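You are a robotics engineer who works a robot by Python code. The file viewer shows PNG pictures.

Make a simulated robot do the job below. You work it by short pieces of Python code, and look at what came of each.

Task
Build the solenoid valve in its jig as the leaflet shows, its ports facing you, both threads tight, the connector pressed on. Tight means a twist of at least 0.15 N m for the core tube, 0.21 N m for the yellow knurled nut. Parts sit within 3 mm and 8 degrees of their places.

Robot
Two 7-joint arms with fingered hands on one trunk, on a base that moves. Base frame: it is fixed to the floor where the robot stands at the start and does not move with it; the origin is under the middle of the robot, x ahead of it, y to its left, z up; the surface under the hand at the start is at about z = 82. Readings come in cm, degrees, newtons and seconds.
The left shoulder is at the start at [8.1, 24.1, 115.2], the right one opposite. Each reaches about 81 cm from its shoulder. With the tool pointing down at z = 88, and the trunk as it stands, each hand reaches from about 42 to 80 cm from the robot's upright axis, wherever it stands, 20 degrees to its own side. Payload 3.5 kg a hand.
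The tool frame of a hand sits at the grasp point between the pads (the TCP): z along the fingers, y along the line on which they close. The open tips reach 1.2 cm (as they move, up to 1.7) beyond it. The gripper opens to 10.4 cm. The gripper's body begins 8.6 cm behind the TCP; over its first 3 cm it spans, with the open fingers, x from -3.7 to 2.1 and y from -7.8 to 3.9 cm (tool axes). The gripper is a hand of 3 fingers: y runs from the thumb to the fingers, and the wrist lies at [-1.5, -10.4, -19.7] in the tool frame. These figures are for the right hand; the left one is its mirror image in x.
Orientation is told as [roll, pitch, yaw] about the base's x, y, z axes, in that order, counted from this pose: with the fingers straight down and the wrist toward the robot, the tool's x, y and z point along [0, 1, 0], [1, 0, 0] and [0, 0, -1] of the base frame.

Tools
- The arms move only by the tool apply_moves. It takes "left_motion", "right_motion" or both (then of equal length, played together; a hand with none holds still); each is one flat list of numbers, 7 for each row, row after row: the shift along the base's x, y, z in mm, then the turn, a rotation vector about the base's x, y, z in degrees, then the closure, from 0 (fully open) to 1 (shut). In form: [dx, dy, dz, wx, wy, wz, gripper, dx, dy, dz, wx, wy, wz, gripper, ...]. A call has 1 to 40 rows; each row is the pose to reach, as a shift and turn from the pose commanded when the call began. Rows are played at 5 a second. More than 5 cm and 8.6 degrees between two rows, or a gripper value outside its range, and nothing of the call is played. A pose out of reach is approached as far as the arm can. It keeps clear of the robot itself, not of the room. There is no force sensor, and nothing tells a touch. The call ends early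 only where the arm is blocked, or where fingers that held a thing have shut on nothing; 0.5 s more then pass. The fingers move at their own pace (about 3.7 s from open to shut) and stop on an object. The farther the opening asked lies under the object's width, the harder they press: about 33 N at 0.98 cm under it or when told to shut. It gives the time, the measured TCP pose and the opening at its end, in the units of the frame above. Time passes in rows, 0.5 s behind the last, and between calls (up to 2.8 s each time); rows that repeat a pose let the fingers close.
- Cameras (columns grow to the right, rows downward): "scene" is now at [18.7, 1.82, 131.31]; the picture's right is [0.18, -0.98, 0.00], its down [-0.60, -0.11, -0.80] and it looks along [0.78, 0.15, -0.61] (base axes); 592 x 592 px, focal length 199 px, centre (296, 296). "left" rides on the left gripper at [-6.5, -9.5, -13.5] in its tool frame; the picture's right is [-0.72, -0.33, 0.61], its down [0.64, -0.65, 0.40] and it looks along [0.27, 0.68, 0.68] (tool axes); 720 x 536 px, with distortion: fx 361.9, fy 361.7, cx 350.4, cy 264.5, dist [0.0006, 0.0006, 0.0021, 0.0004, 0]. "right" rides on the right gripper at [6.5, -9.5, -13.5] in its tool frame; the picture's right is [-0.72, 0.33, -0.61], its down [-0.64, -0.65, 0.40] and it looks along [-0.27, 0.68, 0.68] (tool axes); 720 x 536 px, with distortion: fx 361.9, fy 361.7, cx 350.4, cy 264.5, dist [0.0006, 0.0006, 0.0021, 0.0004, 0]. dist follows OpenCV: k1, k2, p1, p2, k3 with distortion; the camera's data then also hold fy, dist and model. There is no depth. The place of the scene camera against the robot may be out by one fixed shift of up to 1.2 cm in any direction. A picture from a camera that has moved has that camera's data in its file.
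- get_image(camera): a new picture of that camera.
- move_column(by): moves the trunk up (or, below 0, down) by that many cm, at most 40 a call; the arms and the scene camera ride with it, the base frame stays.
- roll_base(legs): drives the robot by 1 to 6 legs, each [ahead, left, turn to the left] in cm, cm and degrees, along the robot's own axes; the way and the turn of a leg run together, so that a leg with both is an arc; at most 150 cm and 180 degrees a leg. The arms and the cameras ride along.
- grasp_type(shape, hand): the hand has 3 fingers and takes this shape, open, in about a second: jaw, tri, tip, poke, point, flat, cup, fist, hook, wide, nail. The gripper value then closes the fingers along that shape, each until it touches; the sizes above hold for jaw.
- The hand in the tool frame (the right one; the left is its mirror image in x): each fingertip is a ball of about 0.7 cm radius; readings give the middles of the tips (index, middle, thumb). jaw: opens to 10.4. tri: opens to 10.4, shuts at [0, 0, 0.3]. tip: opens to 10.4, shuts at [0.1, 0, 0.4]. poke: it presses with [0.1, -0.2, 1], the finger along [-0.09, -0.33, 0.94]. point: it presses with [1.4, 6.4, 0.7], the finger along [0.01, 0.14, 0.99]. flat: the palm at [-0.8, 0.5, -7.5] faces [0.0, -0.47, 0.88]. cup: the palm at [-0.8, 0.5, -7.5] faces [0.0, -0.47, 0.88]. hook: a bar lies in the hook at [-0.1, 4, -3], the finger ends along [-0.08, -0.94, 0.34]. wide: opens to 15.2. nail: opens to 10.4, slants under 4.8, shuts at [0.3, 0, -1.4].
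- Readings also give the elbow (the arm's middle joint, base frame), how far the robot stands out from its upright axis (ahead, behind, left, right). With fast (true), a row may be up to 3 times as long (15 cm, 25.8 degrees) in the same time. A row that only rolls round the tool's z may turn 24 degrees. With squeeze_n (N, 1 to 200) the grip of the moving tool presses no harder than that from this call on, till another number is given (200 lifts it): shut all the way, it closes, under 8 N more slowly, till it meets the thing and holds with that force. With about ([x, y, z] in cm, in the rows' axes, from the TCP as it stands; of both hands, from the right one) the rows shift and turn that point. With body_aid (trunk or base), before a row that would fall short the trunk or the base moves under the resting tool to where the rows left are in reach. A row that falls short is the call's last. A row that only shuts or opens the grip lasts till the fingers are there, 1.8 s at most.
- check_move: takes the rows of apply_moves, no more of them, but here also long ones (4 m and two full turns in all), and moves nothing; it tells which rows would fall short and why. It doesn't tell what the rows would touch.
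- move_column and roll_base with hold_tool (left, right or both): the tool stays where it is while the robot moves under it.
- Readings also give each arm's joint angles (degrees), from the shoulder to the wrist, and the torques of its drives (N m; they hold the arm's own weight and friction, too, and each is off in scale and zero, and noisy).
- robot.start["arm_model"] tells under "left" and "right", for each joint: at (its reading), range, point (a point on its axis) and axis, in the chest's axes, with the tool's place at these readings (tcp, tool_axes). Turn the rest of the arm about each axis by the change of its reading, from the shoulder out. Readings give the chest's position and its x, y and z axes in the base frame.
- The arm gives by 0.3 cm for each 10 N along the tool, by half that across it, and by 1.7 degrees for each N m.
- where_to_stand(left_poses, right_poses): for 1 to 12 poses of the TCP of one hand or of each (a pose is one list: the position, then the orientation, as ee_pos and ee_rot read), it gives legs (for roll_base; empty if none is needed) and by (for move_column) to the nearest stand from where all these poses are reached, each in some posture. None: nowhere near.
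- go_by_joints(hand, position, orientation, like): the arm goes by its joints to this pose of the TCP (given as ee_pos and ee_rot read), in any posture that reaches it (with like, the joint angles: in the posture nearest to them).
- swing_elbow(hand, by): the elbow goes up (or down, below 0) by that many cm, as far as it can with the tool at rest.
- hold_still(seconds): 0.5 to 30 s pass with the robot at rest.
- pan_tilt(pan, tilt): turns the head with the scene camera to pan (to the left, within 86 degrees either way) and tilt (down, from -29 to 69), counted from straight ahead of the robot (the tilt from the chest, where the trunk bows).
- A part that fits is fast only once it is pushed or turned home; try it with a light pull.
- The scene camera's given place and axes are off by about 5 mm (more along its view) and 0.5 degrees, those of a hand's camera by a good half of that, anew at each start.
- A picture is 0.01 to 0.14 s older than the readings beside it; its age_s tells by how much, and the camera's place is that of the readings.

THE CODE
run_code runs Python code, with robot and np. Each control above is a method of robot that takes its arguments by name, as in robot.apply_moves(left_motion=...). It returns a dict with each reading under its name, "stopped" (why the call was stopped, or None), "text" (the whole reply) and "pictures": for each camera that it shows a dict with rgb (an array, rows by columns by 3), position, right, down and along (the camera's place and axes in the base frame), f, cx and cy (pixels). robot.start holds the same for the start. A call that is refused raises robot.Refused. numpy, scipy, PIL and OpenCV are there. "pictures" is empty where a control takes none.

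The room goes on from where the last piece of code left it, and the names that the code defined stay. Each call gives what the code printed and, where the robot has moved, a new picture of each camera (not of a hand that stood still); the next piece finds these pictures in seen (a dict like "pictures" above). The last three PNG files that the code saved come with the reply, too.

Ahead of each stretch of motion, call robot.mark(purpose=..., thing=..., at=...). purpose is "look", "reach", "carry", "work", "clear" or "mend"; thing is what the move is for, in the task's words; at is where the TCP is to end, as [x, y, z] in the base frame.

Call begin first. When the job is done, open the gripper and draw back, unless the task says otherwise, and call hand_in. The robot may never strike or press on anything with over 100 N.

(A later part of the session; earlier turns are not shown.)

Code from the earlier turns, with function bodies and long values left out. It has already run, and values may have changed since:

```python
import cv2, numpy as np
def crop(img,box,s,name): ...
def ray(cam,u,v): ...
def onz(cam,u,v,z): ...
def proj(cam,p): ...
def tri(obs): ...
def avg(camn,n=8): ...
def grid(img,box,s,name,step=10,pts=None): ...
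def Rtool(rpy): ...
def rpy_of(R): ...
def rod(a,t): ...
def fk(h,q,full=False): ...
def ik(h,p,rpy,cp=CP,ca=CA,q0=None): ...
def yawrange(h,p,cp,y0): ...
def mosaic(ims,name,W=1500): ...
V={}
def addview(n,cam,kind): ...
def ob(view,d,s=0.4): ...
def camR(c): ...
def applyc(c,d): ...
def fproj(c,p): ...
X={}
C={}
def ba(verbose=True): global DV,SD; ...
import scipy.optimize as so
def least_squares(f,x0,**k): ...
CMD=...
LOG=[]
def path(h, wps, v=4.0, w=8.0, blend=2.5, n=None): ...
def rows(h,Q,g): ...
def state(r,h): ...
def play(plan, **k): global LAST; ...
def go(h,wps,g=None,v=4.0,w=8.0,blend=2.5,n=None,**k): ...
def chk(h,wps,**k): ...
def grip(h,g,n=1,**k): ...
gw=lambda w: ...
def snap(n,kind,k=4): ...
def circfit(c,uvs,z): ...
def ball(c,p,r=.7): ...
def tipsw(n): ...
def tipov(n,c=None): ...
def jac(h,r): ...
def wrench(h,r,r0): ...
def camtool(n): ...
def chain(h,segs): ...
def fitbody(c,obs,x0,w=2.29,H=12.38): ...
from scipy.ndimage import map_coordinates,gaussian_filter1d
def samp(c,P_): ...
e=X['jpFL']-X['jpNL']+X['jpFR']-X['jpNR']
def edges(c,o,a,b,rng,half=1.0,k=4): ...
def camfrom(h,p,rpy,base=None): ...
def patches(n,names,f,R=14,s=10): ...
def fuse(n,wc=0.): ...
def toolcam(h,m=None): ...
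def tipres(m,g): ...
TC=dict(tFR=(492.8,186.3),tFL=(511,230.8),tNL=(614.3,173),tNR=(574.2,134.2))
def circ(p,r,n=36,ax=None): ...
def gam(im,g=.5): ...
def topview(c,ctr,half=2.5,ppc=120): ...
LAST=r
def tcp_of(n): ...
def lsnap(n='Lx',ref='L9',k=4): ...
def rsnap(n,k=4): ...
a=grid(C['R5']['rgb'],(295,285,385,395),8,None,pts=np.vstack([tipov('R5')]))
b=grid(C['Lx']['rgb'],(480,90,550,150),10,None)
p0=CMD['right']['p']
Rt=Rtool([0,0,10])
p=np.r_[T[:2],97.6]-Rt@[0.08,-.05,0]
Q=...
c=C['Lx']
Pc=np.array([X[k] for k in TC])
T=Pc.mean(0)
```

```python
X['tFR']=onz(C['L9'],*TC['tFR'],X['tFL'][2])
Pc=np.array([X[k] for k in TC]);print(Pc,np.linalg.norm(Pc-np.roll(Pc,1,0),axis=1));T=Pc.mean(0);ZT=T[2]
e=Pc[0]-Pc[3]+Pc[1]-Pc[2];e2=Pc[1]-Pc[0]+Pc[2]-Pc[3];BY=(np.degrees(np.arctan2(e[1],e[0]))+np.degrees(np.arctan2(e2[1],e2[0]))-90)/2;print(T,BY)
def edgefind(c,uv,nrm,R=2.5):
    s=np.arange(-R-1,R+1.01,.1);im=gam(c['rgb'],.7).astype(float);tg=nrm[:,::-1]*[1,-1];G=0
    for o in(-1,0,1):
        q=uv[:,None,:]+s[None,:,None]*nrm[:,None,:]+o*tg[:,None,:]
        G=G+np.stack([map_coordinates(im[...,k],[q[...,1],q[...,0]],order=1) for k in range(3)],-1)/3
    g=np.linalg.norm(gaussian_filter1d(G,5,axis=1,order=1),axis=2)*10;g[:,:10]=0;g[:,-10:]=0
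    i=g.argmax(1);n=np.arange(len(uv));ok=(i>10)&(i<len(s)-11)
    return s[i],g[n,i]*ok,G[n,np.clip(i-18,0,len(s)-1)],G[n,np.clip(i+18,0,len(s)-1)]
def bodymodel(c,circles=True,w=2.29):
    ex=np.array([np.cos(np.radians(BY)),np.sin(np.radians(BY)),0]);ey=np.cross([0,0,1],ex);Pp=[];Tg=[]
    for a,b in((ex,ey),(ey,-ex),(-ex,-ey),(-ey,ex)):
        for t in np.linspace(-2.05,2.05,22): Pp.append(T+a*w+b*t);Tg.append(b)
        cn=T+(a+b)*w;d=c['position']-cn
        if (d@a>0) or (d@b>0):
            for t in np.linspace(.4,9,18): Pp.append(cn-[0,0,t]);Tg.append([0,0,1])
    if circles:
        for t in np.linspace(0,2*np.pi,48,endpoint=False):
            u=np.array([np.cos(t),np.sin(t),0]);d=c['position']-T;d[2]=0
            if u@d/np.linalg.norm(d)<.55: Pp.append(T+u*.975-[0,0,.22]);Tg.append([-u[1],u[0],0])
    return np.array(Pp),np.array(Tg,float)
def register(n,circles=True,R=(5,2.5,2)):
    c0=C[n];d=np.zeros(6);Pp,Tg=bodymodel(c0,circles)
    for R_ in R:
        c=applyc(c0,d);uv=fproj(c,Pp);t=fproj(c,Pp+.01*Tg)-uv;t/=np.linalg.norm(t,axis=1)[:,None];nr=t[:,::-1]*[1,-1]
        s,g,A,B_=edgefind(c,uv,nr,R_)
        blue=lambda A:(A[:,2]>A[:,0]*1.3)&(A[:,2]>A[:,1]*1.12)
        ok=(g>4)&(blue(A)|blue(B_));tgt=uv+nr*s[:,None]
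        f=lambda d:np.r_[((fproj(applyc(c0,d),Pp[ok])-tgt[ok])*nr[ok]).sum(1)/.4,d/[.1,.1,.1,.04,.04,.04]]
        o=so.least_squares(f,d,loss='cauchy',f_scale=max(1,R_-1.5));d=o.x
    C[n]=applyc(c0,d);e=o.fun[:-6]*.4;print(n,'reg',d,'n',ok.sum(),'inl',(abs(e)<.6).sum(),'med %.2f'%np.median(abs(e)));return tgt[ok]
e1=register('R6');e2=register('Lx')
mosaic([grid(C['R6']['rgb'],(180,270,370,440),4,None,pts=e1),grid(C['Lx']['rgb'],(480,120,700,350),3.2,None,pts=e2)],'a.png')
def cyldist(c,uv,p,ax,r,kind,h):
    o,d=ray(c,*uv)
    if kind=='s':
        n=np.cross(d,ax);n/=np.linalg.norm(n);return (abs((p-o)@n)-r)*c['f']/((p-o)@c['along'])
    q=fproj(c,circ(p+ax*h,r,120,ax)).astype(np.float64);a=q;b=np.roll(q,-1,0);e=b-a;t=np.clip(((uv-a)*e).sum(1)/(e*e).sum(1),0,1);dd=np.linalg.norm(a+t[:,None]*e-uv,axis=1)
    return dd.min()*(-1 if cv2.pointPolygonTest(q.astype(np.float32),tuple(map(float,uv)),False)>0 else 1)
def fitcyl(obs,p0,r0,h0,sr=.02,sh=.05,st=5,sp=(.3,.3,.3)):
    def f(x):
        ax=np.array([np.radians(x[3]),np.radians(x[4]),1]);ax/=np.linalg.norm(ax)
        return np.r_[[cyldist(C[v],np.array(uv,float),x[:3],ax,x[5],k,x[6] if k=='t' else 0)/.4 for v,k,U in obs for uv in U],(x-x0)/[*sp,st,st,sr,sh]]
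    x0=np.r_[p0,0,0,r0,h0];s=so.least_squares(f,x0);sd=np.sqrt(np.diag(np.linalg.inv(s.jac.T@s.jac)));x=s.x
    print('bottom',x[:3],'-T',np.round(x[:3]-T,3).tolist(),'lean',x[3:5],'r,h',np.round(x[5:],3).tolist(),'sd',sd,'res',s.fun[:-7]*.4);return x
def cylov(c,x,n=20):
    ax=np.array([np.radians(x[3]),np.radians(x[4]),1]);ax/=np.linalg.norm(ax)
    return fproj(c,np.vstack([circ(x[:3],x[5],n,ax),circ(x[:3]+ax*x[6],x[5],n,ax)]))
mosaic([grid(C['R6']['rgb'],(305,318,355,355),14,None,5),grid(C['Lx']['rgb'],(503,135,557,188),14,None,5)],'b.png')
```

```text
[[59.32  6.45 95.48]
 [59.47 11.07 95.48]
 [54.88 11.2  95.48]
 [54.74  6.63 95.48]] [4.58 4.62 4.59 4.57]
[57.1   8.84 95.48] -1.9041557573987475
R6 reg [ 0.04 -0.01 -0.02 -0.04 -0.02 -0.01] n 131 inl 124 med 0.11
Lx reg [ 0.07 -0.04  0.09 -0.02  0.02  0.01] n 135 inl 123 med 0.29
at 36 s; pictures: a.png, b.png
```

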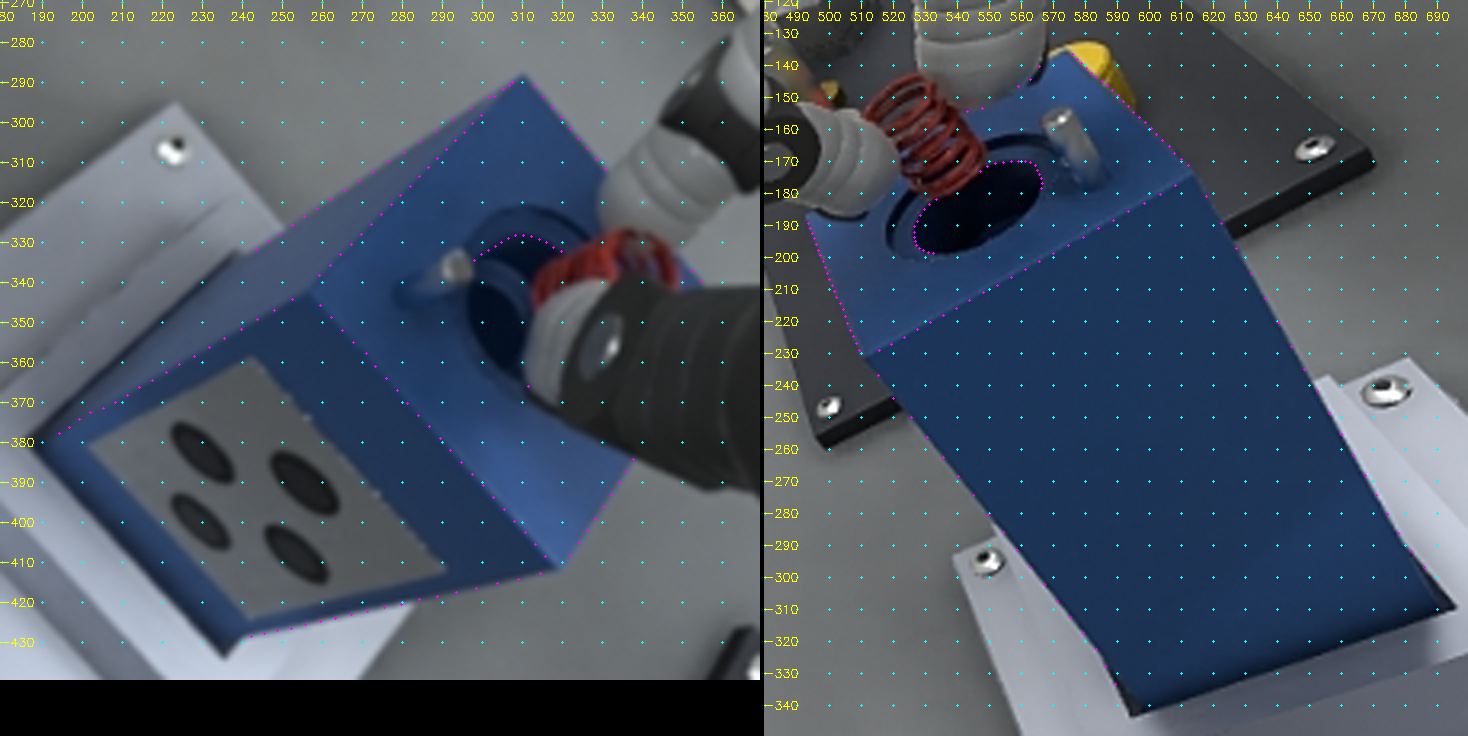

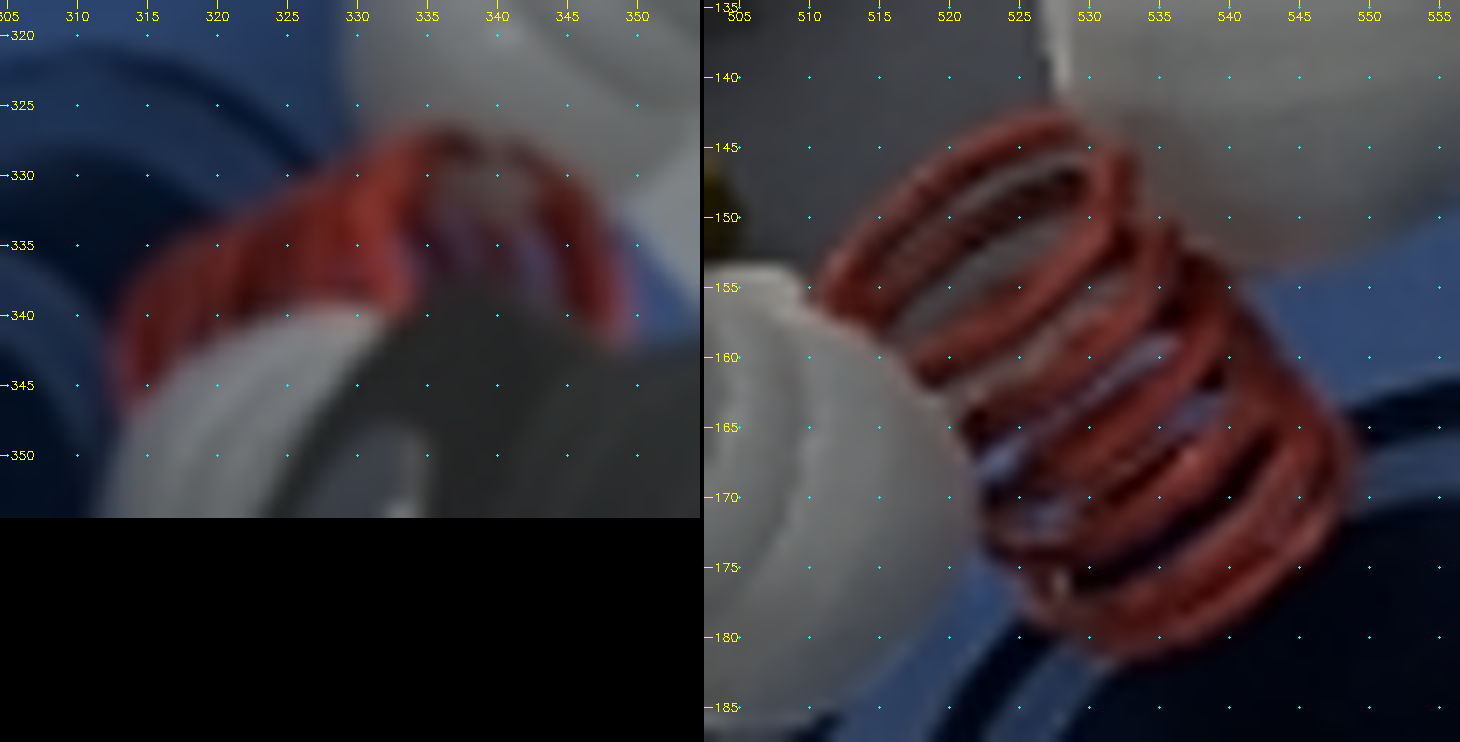

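```python
Rsp=lambda n:[(n,'b',[(312.5,342),(314,337.3),(313.3,346.3)]),(n,'s',[(318,333.8),(324,331.2),(331,328)]),(n,'t',[(337,326.3),(343,328.3),(347.3,333.3),(349.5,340)])]
x=fitcyl(Rsp('R6')+[('Lx','b',[(527,179.3),(533,181.7),(540,179.7),(546,174.5),(549.3,168)]),('Lx','s',[(546.5,162.3),(542,156.8),(536.3,150.5),(532.5,145),(522.7,174),(524.8,177.3)]),('Lx','t',[(510,155),(514,149),(520,144.2),(527,142)])],T+[0,0,.3],.54,1.65)
mosaic([grid(C['R6']['rgb'],(305,318,355,355),14,None,5,cylov(C['R6'],x)),grid(C['Lx']['rgb'],(503,135,557,188),14,None,5,cylov(C['Lx'],x))],'b.png')
ims=[]
for d in(1.3,1.4):
    im=gam(topview(C['R6'],T-[0,0,d],1.2,200))
    for rr in(.62,.97):
        for t in np.linspace(0,6.28,40): cv2.circle(im,(int(240+rr*200*np.cos(t)),int(240+rr*200*np.sin(t))),1,(255,0,0),-1)
    ims.append(im)
mosaic(ims,'a.png',1000)
print(tcp_of('R6')[0],rpy_of(tcp_of('R6')[1]))
```

```text
bottom [57.11  8.72 95.96] -T [0.006, -0.118, 0.472] lean [ 1.37 -2.12] r,h [0.542, 1.605] sd [0.01 0.02 0.01 0.74 0.9  0.01 0.02] res [-0.2  -0.11 -0.64  0.39  0.38  0.51 -0.26 -1.   -0.65  0.33  0.18 -0.14
  0.54  0.07  0.12  0.7   0.29 -0.54 -0.47 -0.11  0.16  0.08  0.34  0.54
 -0.18]
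[57.18  8.71 97.65] [-0.26  0.11  9.9 ]
at 36 s; pictures: b.png, a.png
```

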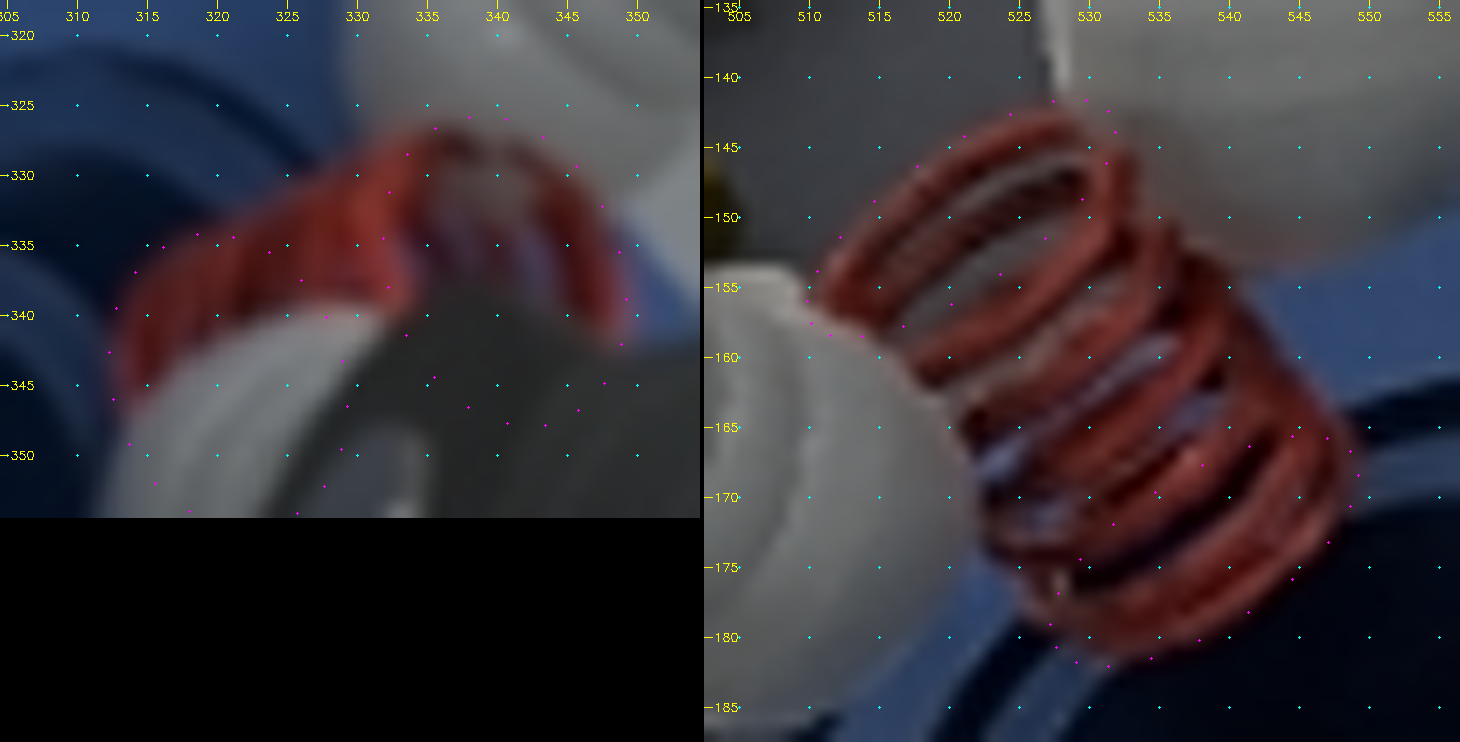

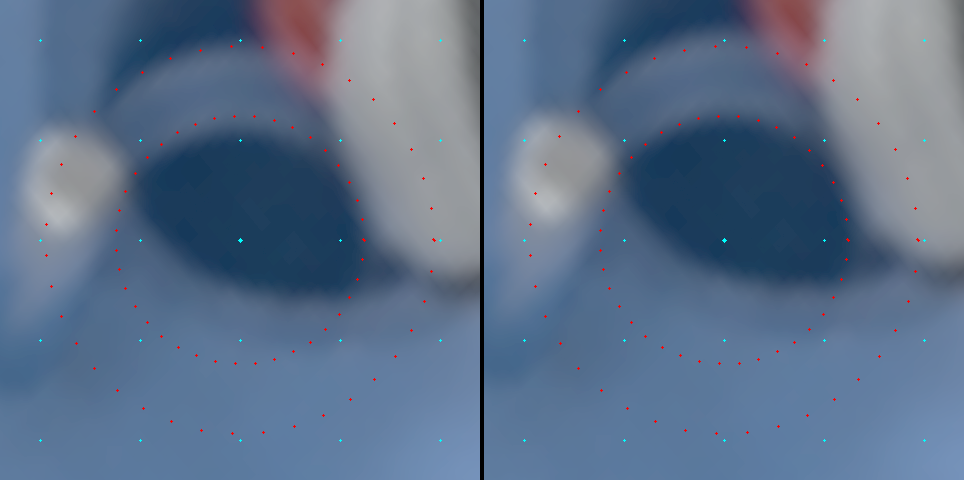

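```python
r=go('right',[(CMD['right']['p']+[-.02,.14,-.93],None)],n=3)
rsnap('R7');lsnap();register('R7');register('Lx')
print(tcp_of('R7')[0]-tcp_of('R6')[0])
def carry(x,a,b):
    pa,Ra=tcp_of(a);pb,Rb=tcp_of(b);D=Rb@Ra.T;y=x.copy();y[:3]=pb+D@(x[:3]-pa);ax=D@np.array([np.radians(x[3]),np.radians(x[4]),1]);y[3:5]=np.degrees(ax[:2]/ax[2]);return y
x6=x;x=carry(x6,'R6','R7');print(x[:3]-T)
mosaic([grid(C['R7']['rgb'],(295,315,355,365),12,None,5,cylov(C['R7'],x)),grid(C['Lx']['rgb'],(513,148,572,205),13,None,5,cylov(C['Lx'],x))],'b.png')
```

```text
right t 37.1 cmd [57.15  8.92 96.67] [ 0.  0. 10.] err [ 0.06 -0.09  0.2 ] [0.1 0.1 0. ] w 0.83 stopped None
   tips [[0.16, 1.02, 0.4], [-0.95, -0.32, -5.16], [0.09, -1.33, 0.26]] q [94.4, 1.8, -82.3, 100.5, 48.9, -95.4, 83.5] tau [11.01, 0.58, 5.27, 2.06, -0.38, 0.21, -0.17] chest [ 16.12   0.05 115.5 ]
R7 reg [ 0.   -0.02  0.04 -0.13 -0.17  0.01] n 127 inl 122 med 0.11
Lx reg [ 0.02 -0.04  0.   -0.04  0.01 -0.03] n 108 inl 87 med 0.11
[-0.05  0.13 -0.91]
[-0.05  0.02 -0.43]
at 37 s; pictures: scene, right, b.png
```

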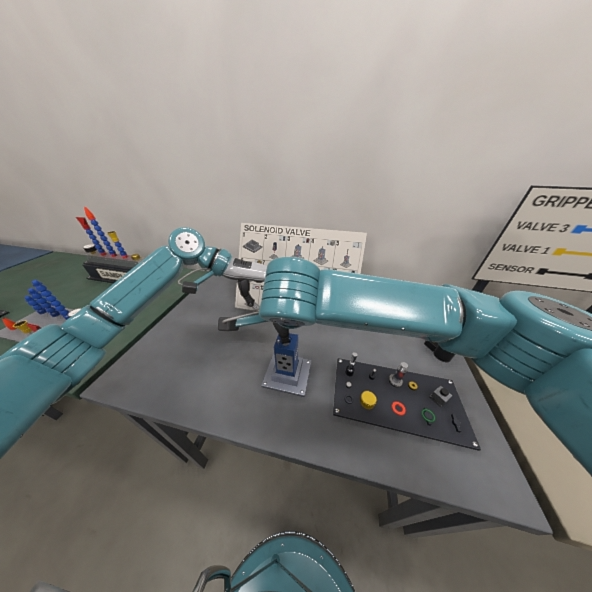

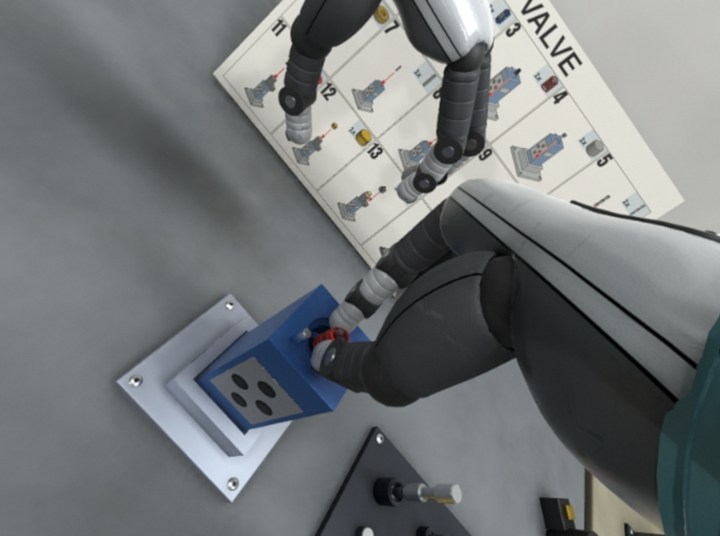

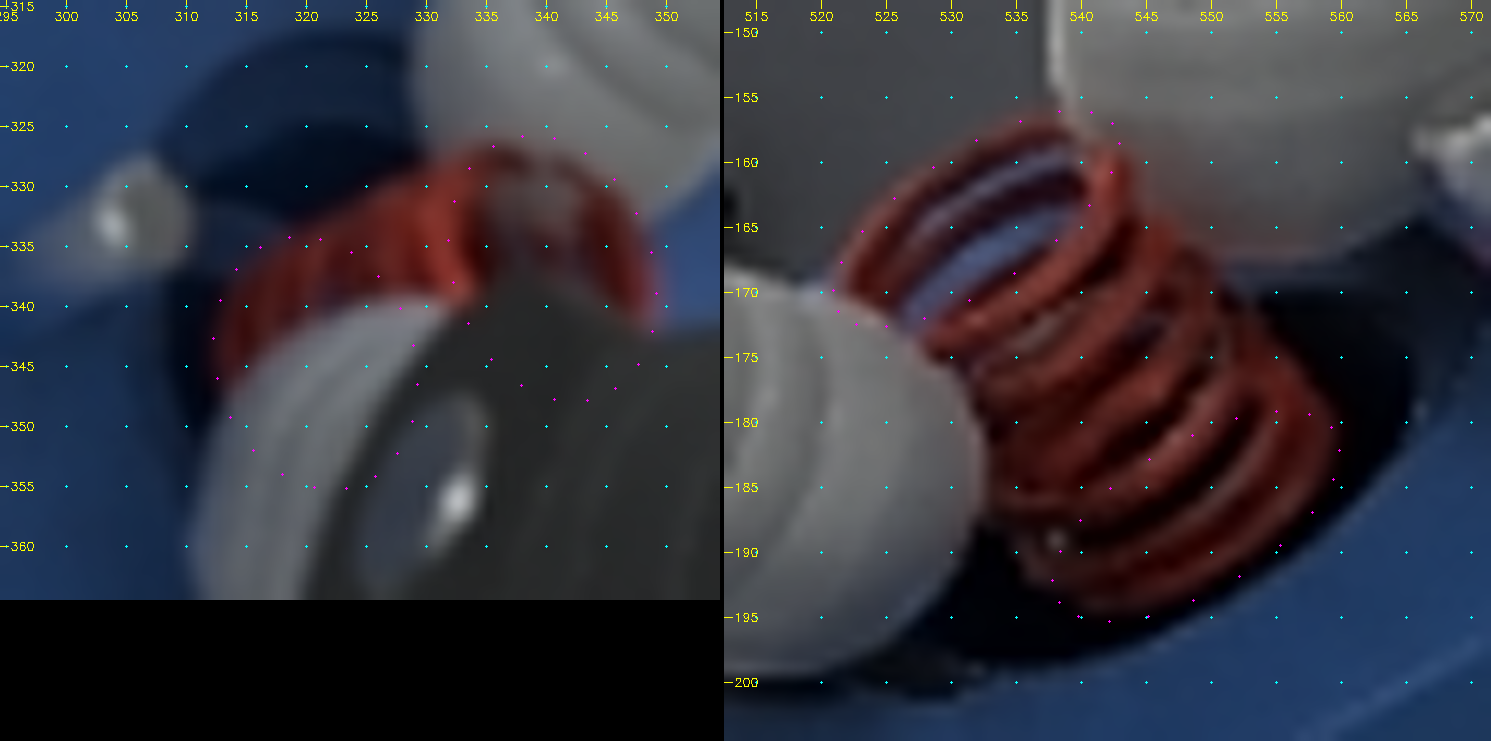

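```python
x=fitcyl(Rsp('R7')+[('Lx','b',[(537,192.7),(543,194.8),(550,192.9),(556,187.8),(559.4,181.3)]),('Lx','s',[(556.6,175.8),(552.2,170.5),(546.7,164.6),(543,159.4),(533,187.6),(535,190.7)]),('Lx','t',[(520.7,169.3),(524.7,163.3),(530.7,158.7),(537.6,156.5)])],T+[0,0,-.43],.54,1.62)
print(wrench('right',LOG[-1][3],LOG[-2][3]))
grid(C['Lx']['rgb'],(470,100,620,235),9,'a.png',10,cylov(C['Lx'],x));
```

```text
bottom [57.07  8.86 95.07] -T [-0.034, 0.024, -0.41] lean [ 1.75 -3.27] r,h [0.548, 1.563] sd [0.01 0.02 0.01 0.78 0.96 0.01 0.02] res [ 0.13 -0.01 -0.23  0.17  0.26  0.51 -0.18 -1.04 -0.73  0.22  0.27 -0.22
  0.35 -0.18  0.05  0.63  0.24 -0.59 -0.54 -0.    0.26  0.12  0.35  0.5
 -0.03]
('hand exerts', array([-0.63,  0.5 ,  0.59, -0.24,  0.16, -0.08]), 'force only', array([-1.18, -0.59,  0.26]))
at 37 s; pictures: a.png
```

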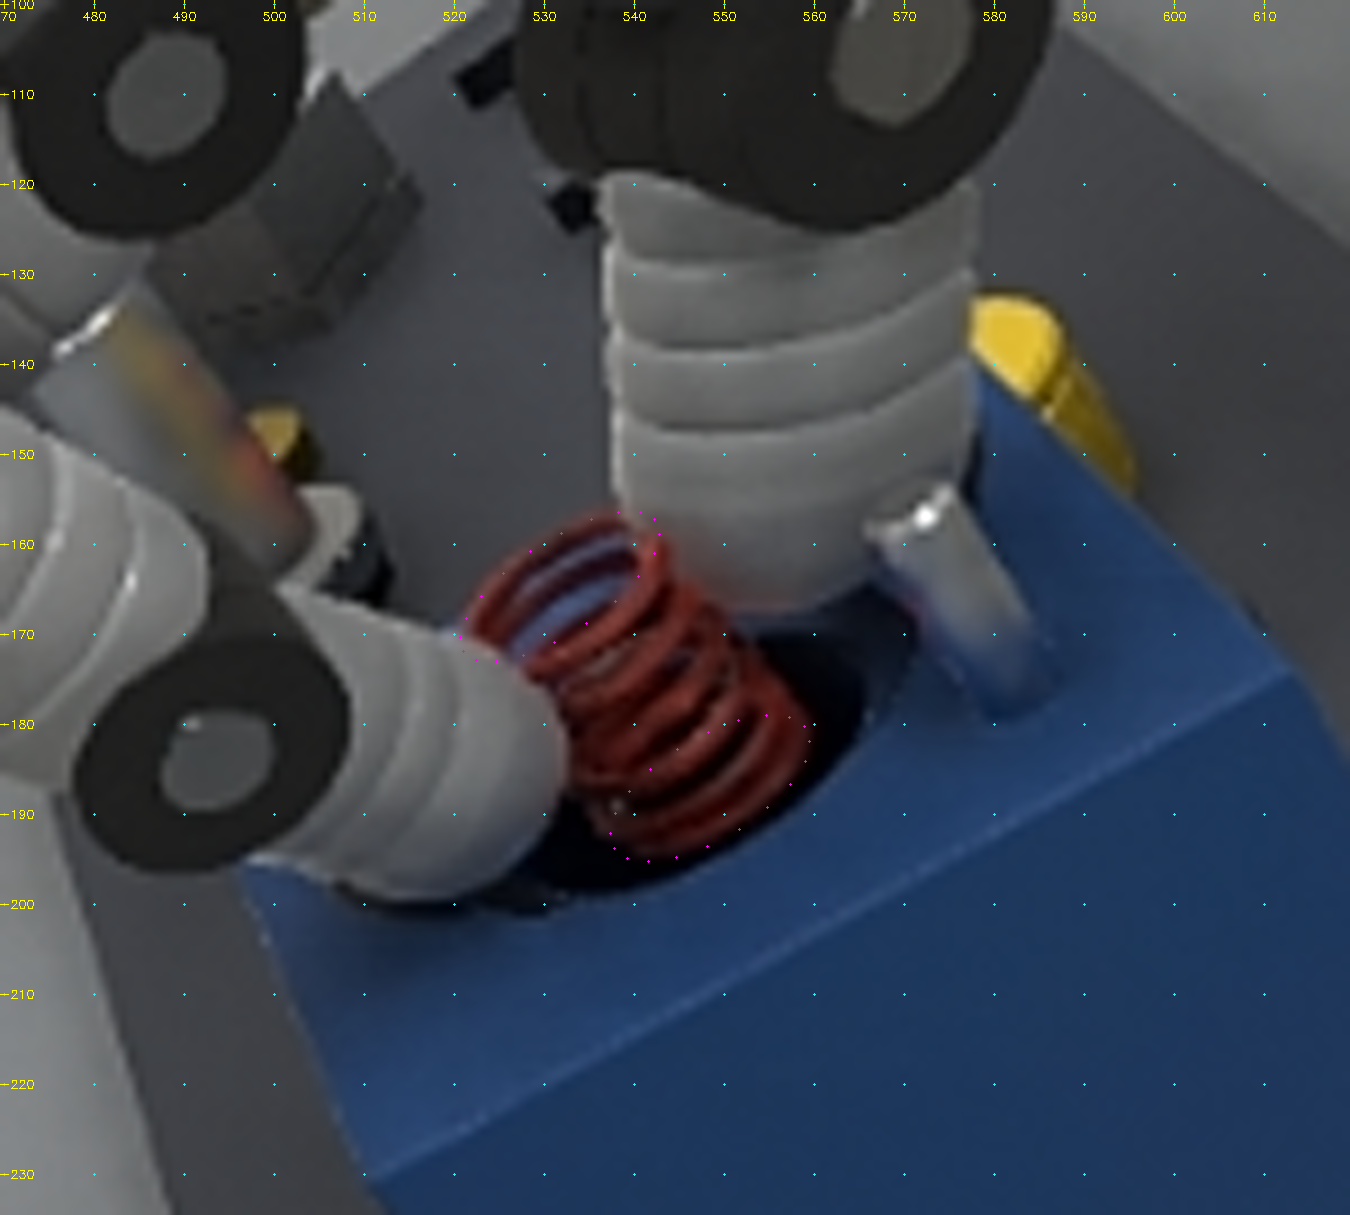

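```python
r=go('right',[(CMD['right']['p']+[.02,0,-.06],None)],n=1,squeeze_n=1)
rsnap('R8');lsnap();register('R8');register('Lx')
print(tcp_of('R8')[0]-tcp_of('R7')[0])
mosaic([grid(C['R8']['rgb'],(295,315,355,365),12,None,5,cylov(C['R8'],x)),grid(C['Lx']['rgb'],(513,148,572,205),13,None,5,cylov(C['Lx'],x))],'b.png')
```

```text
right t 37.8 cmd [57.17  8.92 96.61] [ 0.  0. 10.] err [ 0.06 -0.08  0.26] [ 0.1  0.1 -0.1] w 0.96 stopped None
   tips [[0.16, 1.02, 0.4], [-0.88, -0.43, -5.11], [0.09, -1.33, 0.26]] q [94.3, 1.8, -82.3, 100.5, 48.8, -95.4, 83.5] tau [10.07, 0.24, 4.32, 1.58, -0.12, 0.14, -0.29] chest [ 16.1    0.04 115.51]
R8 reg [ 0.01 -0.02  0.04 -0.13 -0.24  0.01] n 125 inl 121 med 0.10
Lx reg [ 0.02 -0.05 -0.01 -0.02  0.01 -0.05] n 109 inl 85 med 0.19
[ 0.01  0.01 -0.01]
at 38 s; pictures: scene, b.png
```

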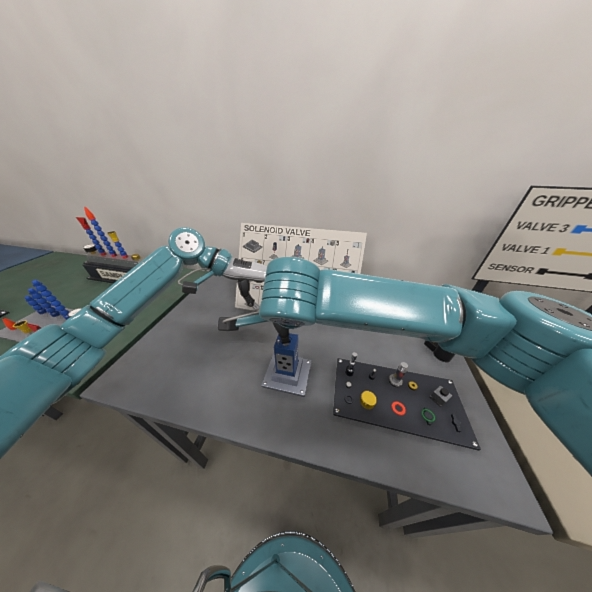

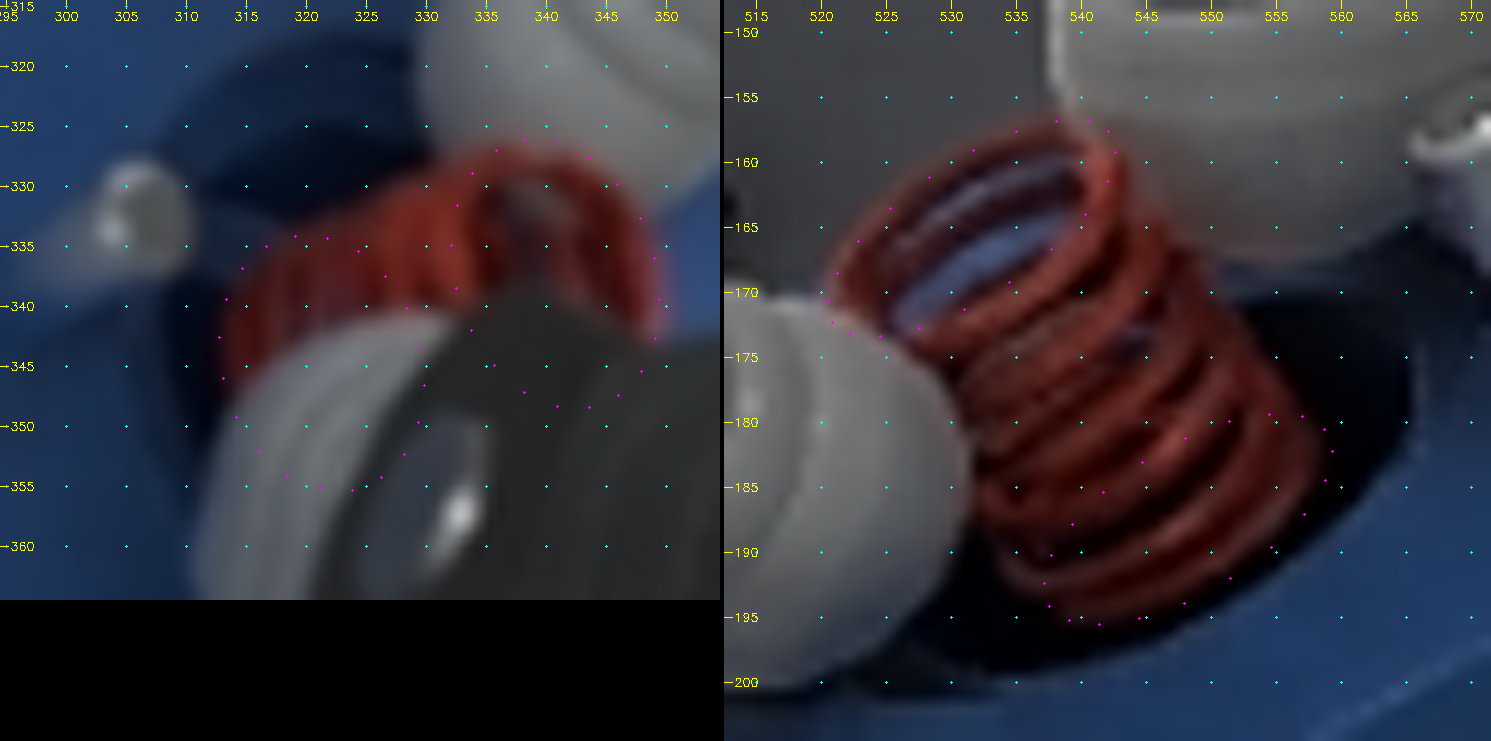

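```python
robot.mark(purpose='clear',thing='spring',at=list(CMD['right']['p']))
r=grip('right',gw(1.9))
rsnap('R9');lsnap();register('R9');register('Lx')
mosaic([grid(gam(C['R9']['rgb']),(285,305,365,375),9,None,5),grid(gam(C['Lx']['rgb']),(503,140,582,215),9,None,5)],'b.png')
```

```text
right t 39.0 cmd [57.17  8.92 96.61] [ 0.  0. 10.] err [ 0.07 -0.08  0.26] [ 0.1  0.1 -0.1] w 2.07 stopped None
   tips [[0.08, 1.61, 0.22], [-0.88, -0.43, -5.11], [0.0, -1.82, 0.31]] q [94.3, 1.8, -82.3, 100.5, 48.8, -95.4, 83.5] tau [10.26, 0.06, 4.14, 1.62, -0.11, 0.11, -0.28] chest [ 16.11   0.05 115.5 ]
R9 reg [-0.06  0.01  0.   -0.02 -0.02  0.01] n 138 inl 130 med 0.19
Lx reg [ 0.03 -0.14  0.   -0.29  0.01  0.03] n 125 inl 110 med 0.11
at 39 s; pictures: scene, right, b.png
```

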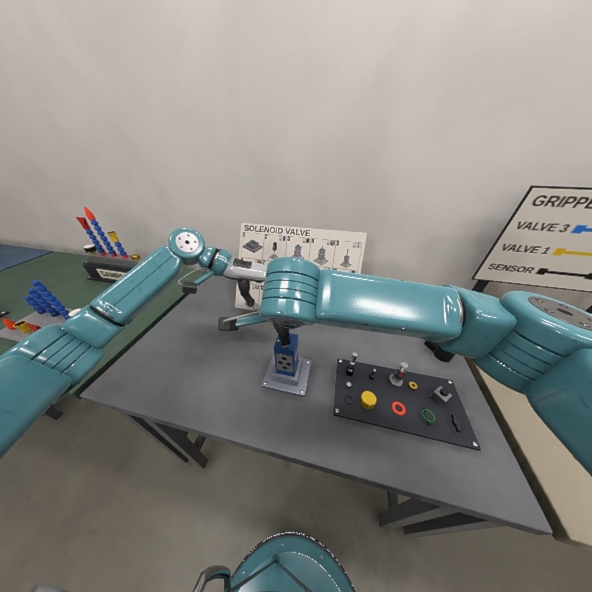

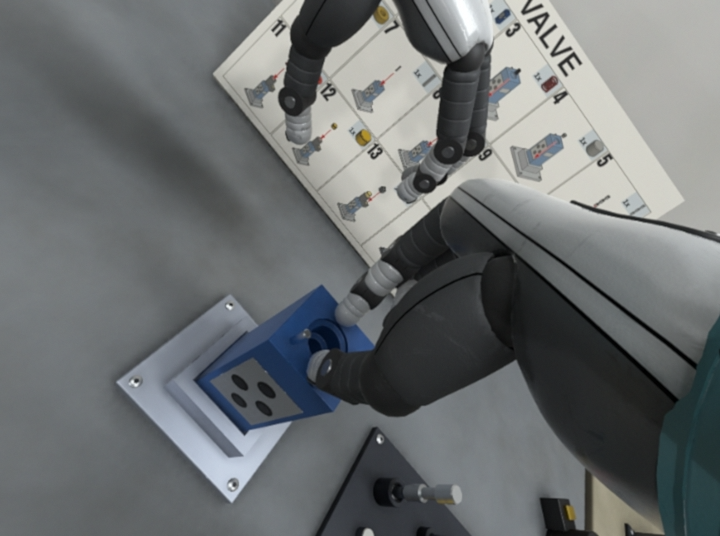

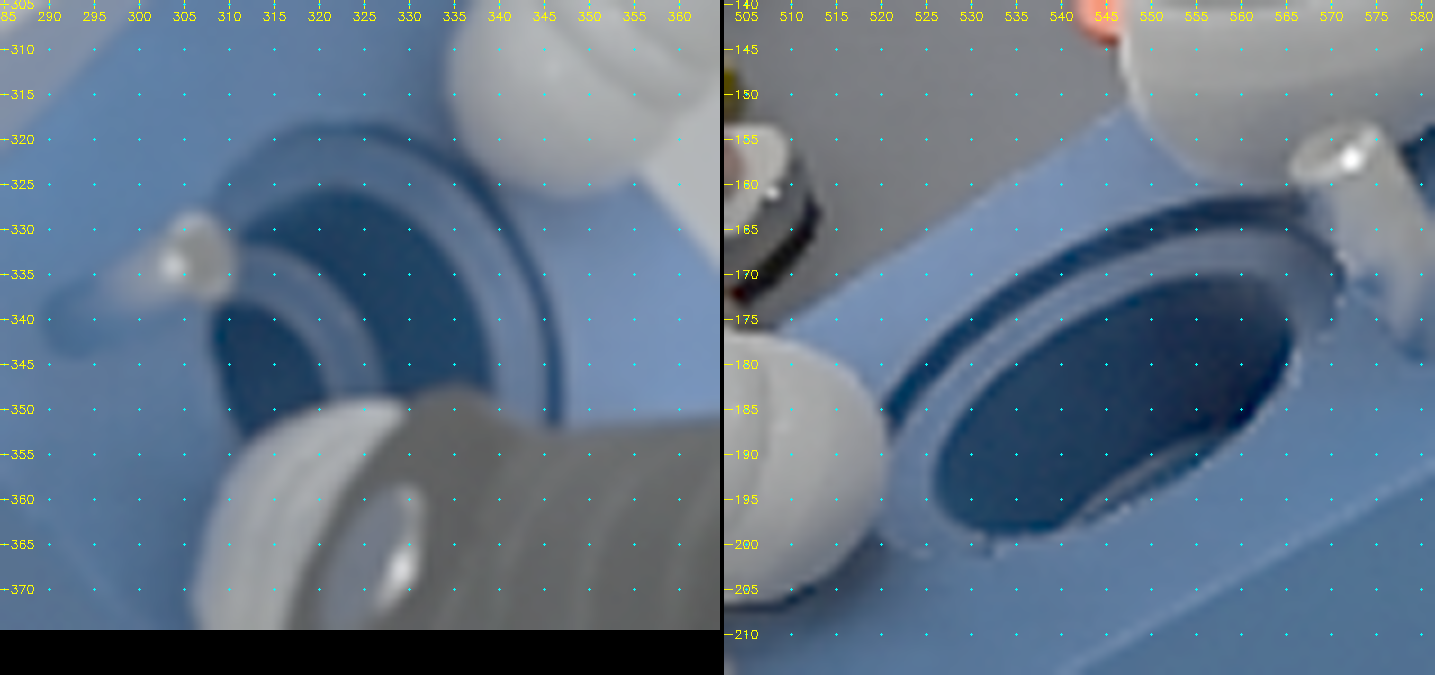

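```python
ZTRAY=X['tcFL'][2];cp=X['cap'];print(cp,ZTRAY,X['spool'])
o=[0,-3.5,82];Rt=Rtool(o);p=np.r_[cp[:2],ZTRAY+1.22]-(Rt@[0.08,-.08,0.33])*[1,1,0]
p0=CMD['right']['p']
wps=[(p0+[0,0,2.6],12),([p[0],p[1]+1.5,98.5],[0,-3,75]),([p[0],p[1],93],o),(p+[0,0,1.6],o)]
chk('right',wps)
robot.mark(purpose='reach',thing='spring cap',at=list(p))
r=go('right',wps,g=gw(1.9),v=3.5)
rsnap('R10');lsnap();c=C['R10']
a=grid(c['rgb'],(280,280,390,400),7,None,pts=np.vstack([tipov('R10'),fproj(c,circ(cp,.55,16))]))
mosaic([a,grid(C['Lx']['rgb'],(420,40,620,240),3.5,None,20)],'a.png')
patches('R10',['jigNL','jigNR','jigFR','jpNL','jpNR','jpFR','joNR','trayNL','trayFL','tcFL','nut','spool'],'c.png')
```

```text
[56.09 -6.69 83.74] 82.67555110238722 [59.81 -7.08 90.79]
every row is in reach
right fingertips at the last pose, as now bent (base frame): [[56.4, -5.0, 85.3], [56.9, -7.5, 90.6], [55.9, -8.4, 85.1]]
right t 42.2 cmd [56.18 -6.64 85.5 ] [ 0.  -3.5 82. ] err [-0.04  0.13  0.13] [-0.2 -0.2  0. ] w 1.88 stopped None
   tips [[0.09, 1.66, 0.37], [-0.8, -0.35, -4.63], [0.0, -1.82, 0.31]] q [74.1, 40.7, -76.8, 105.4, 86.2, -53.2, -25.0] tau [10.69, 1.86, 5.31, 3.02, 0.13, 0.77, -0.11] chest [ 16.13   0.05 115.51]
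at 42 s; pictures: scene, right, a.png, c.png
```

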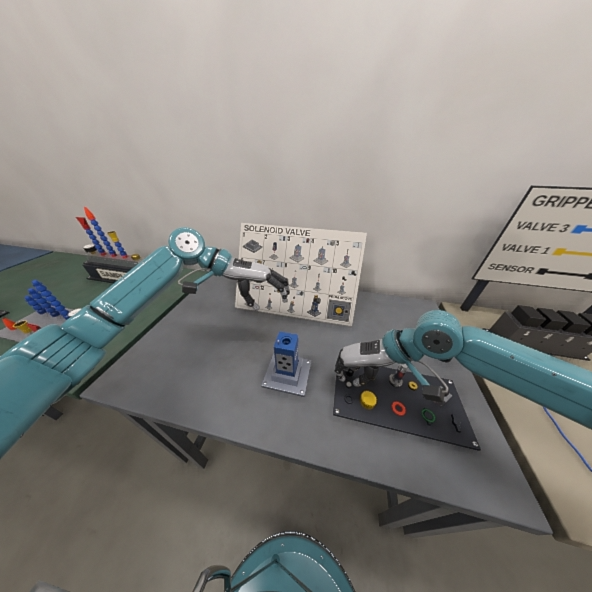

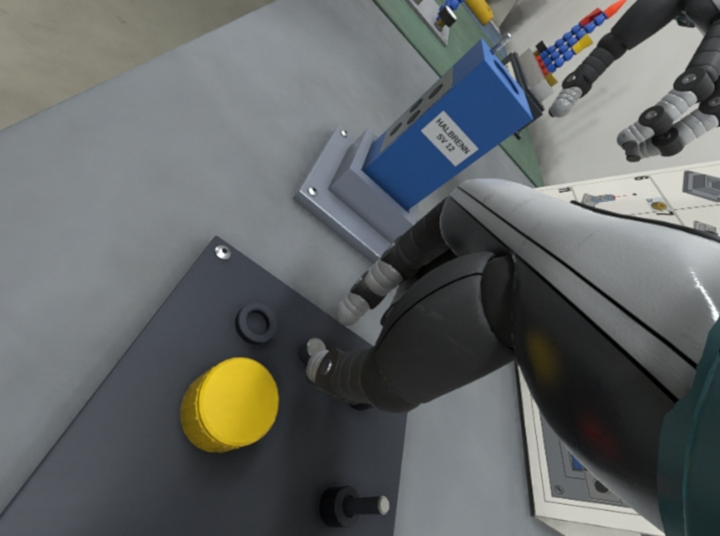

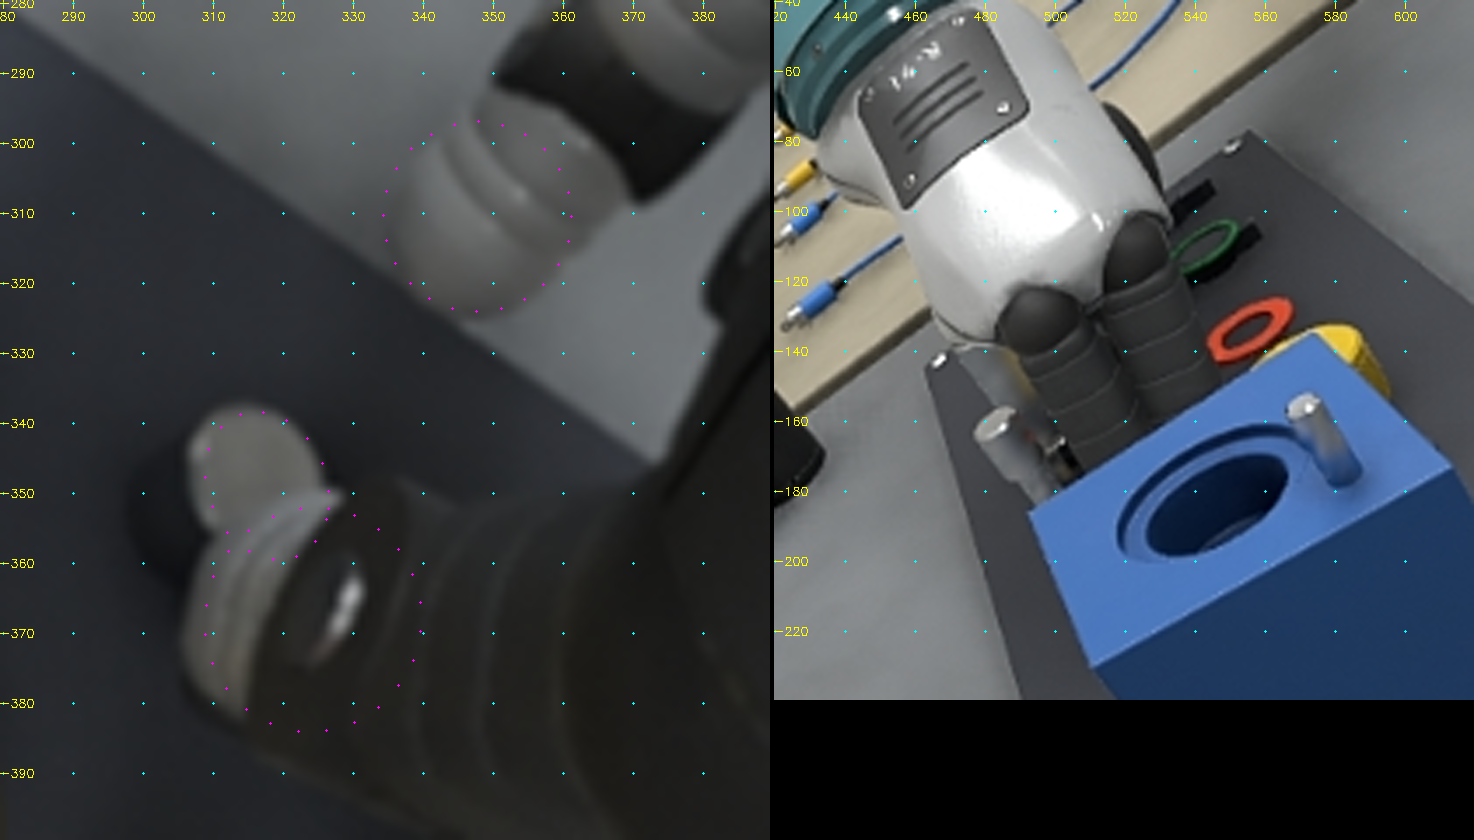

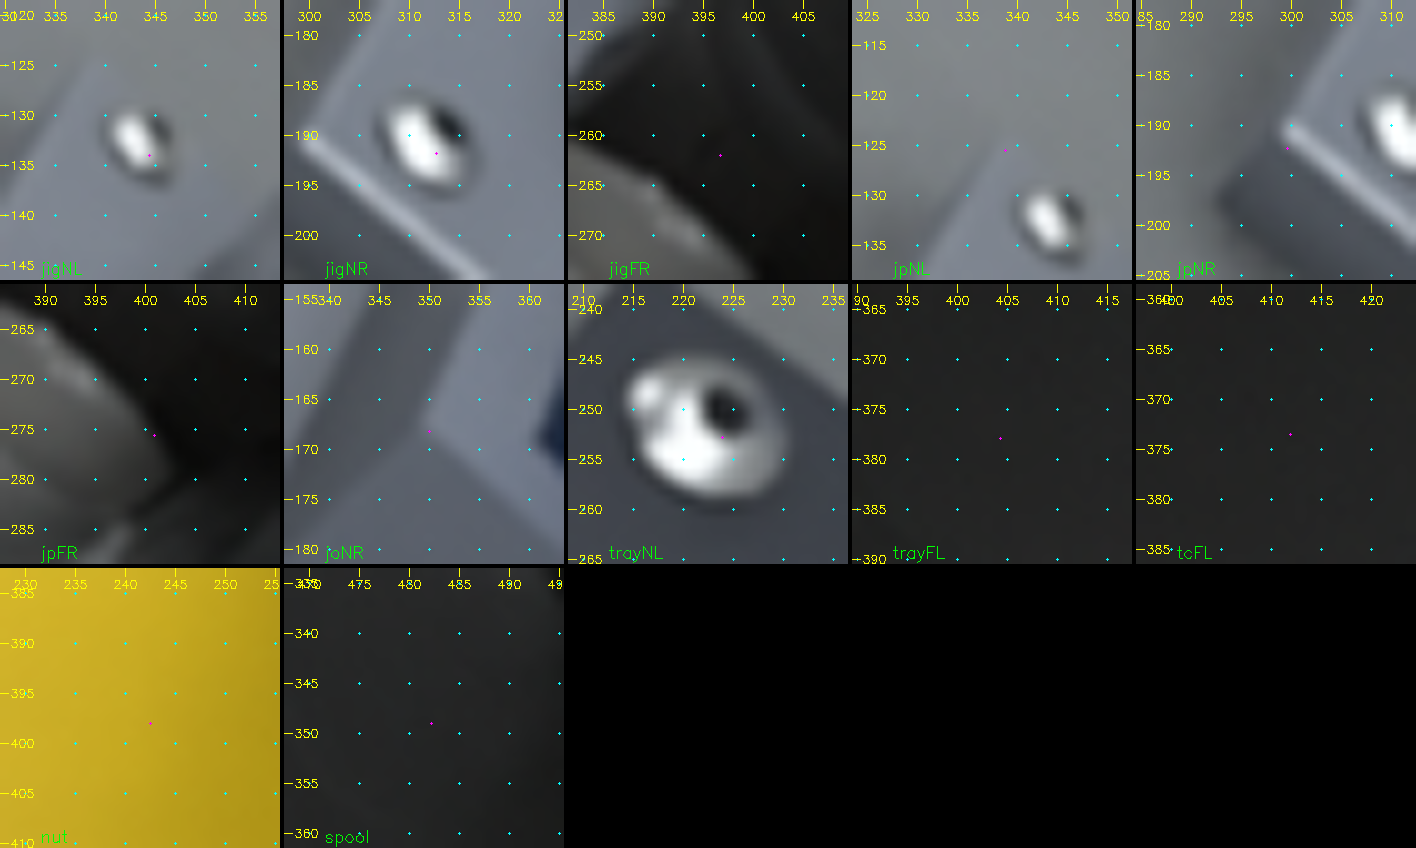

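```python
ob('R10',dict(jigNL=(343.2,132.7),jigNR=(311.9,190.6),jpNR=(298.7,190.8),joNR=(349,167.3),trayNL=(222.5,251.8),cap=(316.1,348)))
cn=circfit(C['R10'],[(198.7,405),(240,357.3),(278.5,397),(235,448.5)],X['nut'][2]-.1);print(cn)
ba(False);ZTRAY=X['tcFL'][2]
p_,R_=tcp_of('R10');cp=X['cap'];print(cp,ZTRAY,p_,onz(C['R10'],316.1,348,cp[2]))
d=np.r_[(cp-(p_+R_@[0.09,-0.07,0.33]))[:2],ZTRAY+1.2-p_[2]];print(d)
assert np.abs(d[:2]).max()<.25
ra=LAST
r0=go('right',[(CMD['right']['p']+d,None)],n=4);print(wrench('right',r0,ra))
rsnap('R11')
r=grip('right',1.0,n=2,squeeze_n=2);print(wrench('right',r,ra))
rsnap('R12')
mosaic([grid(gam(C[n]['rgb'],.7),(295,285,385,395),8,None,pts=np.vstack([tipov(n)])) for n in('R11','R12')],'a.png')
```

```text
(array([ 53.  , -10.94]), 1.638, 0.021)
scene [ 0.35  0.49  0.46 -0.44  0.24  0.08] [0.13 0.15 0.08 0.14 0.12 0.09]
left [ 0.12 -0.02  0.54  0.03 -0.15 -0.32] [0.04 0.04 0.05 0.07 0.06 0.06]
right [-0.03  0.02 -0.09 -0.04 -0.18 -0.1 ] [0.05 0.05 0.06 0.08 0.08 0.07]
L0 rms 0.46 [-0.08  0.01 -0.01  0.   -0.06  0.  ] [('g32', 1.6)]
[56.07 -6.71 83.71] 82.66764125163603 [56.18 -6.54 85.6 ] [56.07 -6.71 83.71]
[-0.01 -0.13 -1.73]
right t 43.1 cmd [56.17 -6.77 83.76] [ 0.  -3.5 82. ] err [-0.08  0.07  0.48] [-0.4 -0.2  0. ] w 1.92 stopped None
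   tips [[0.09, 1.66, 0.37], [-0.8, -0.35, -4.63], [0.0, -1.82, 0.31]] q [72.4, 40.6, -77.3, 104.5, 85.2, -51.9, -26.3] tau [8.37, 1.73, 3.58, 2.67, 0.01, 0.44, -0.28] chest [ 16.08   0.04 115.53]
('hand exerts', array([-0.21,  0.48, -5.59,  0.27, -0.02,  0.19]), 'force only', array([-0.16,  1.37, -5.38]))
right t 44.3 cmd [56.17 -6.77 83.76] [ 0.  -3.5 82. ] err [-0.09  0.02  0.48] [-0.3  0.  -0.1] w 0.46 stopped None
   tips [[0.09, 1.13, 0.39], [-0.79, -0.34, -5.03], [-0.02, -1.36, 0.44]] q [72.5, 40.7, -77.3, 104.5, 85.2, -52.0, -26.2] tau [8.73, 1.21, 3.88, 2.68, 0.01, 0.57, -0.21] chest [ 16.08   0.04 115.52]
('hand exerts', array([ 0.75,  2.06, -5.06, -0.01,  0.11,  0.17]), 'force only', array([ 0.16,  1.94, -5.02]))
at 44 s; pictures: scene, right, a.png
```

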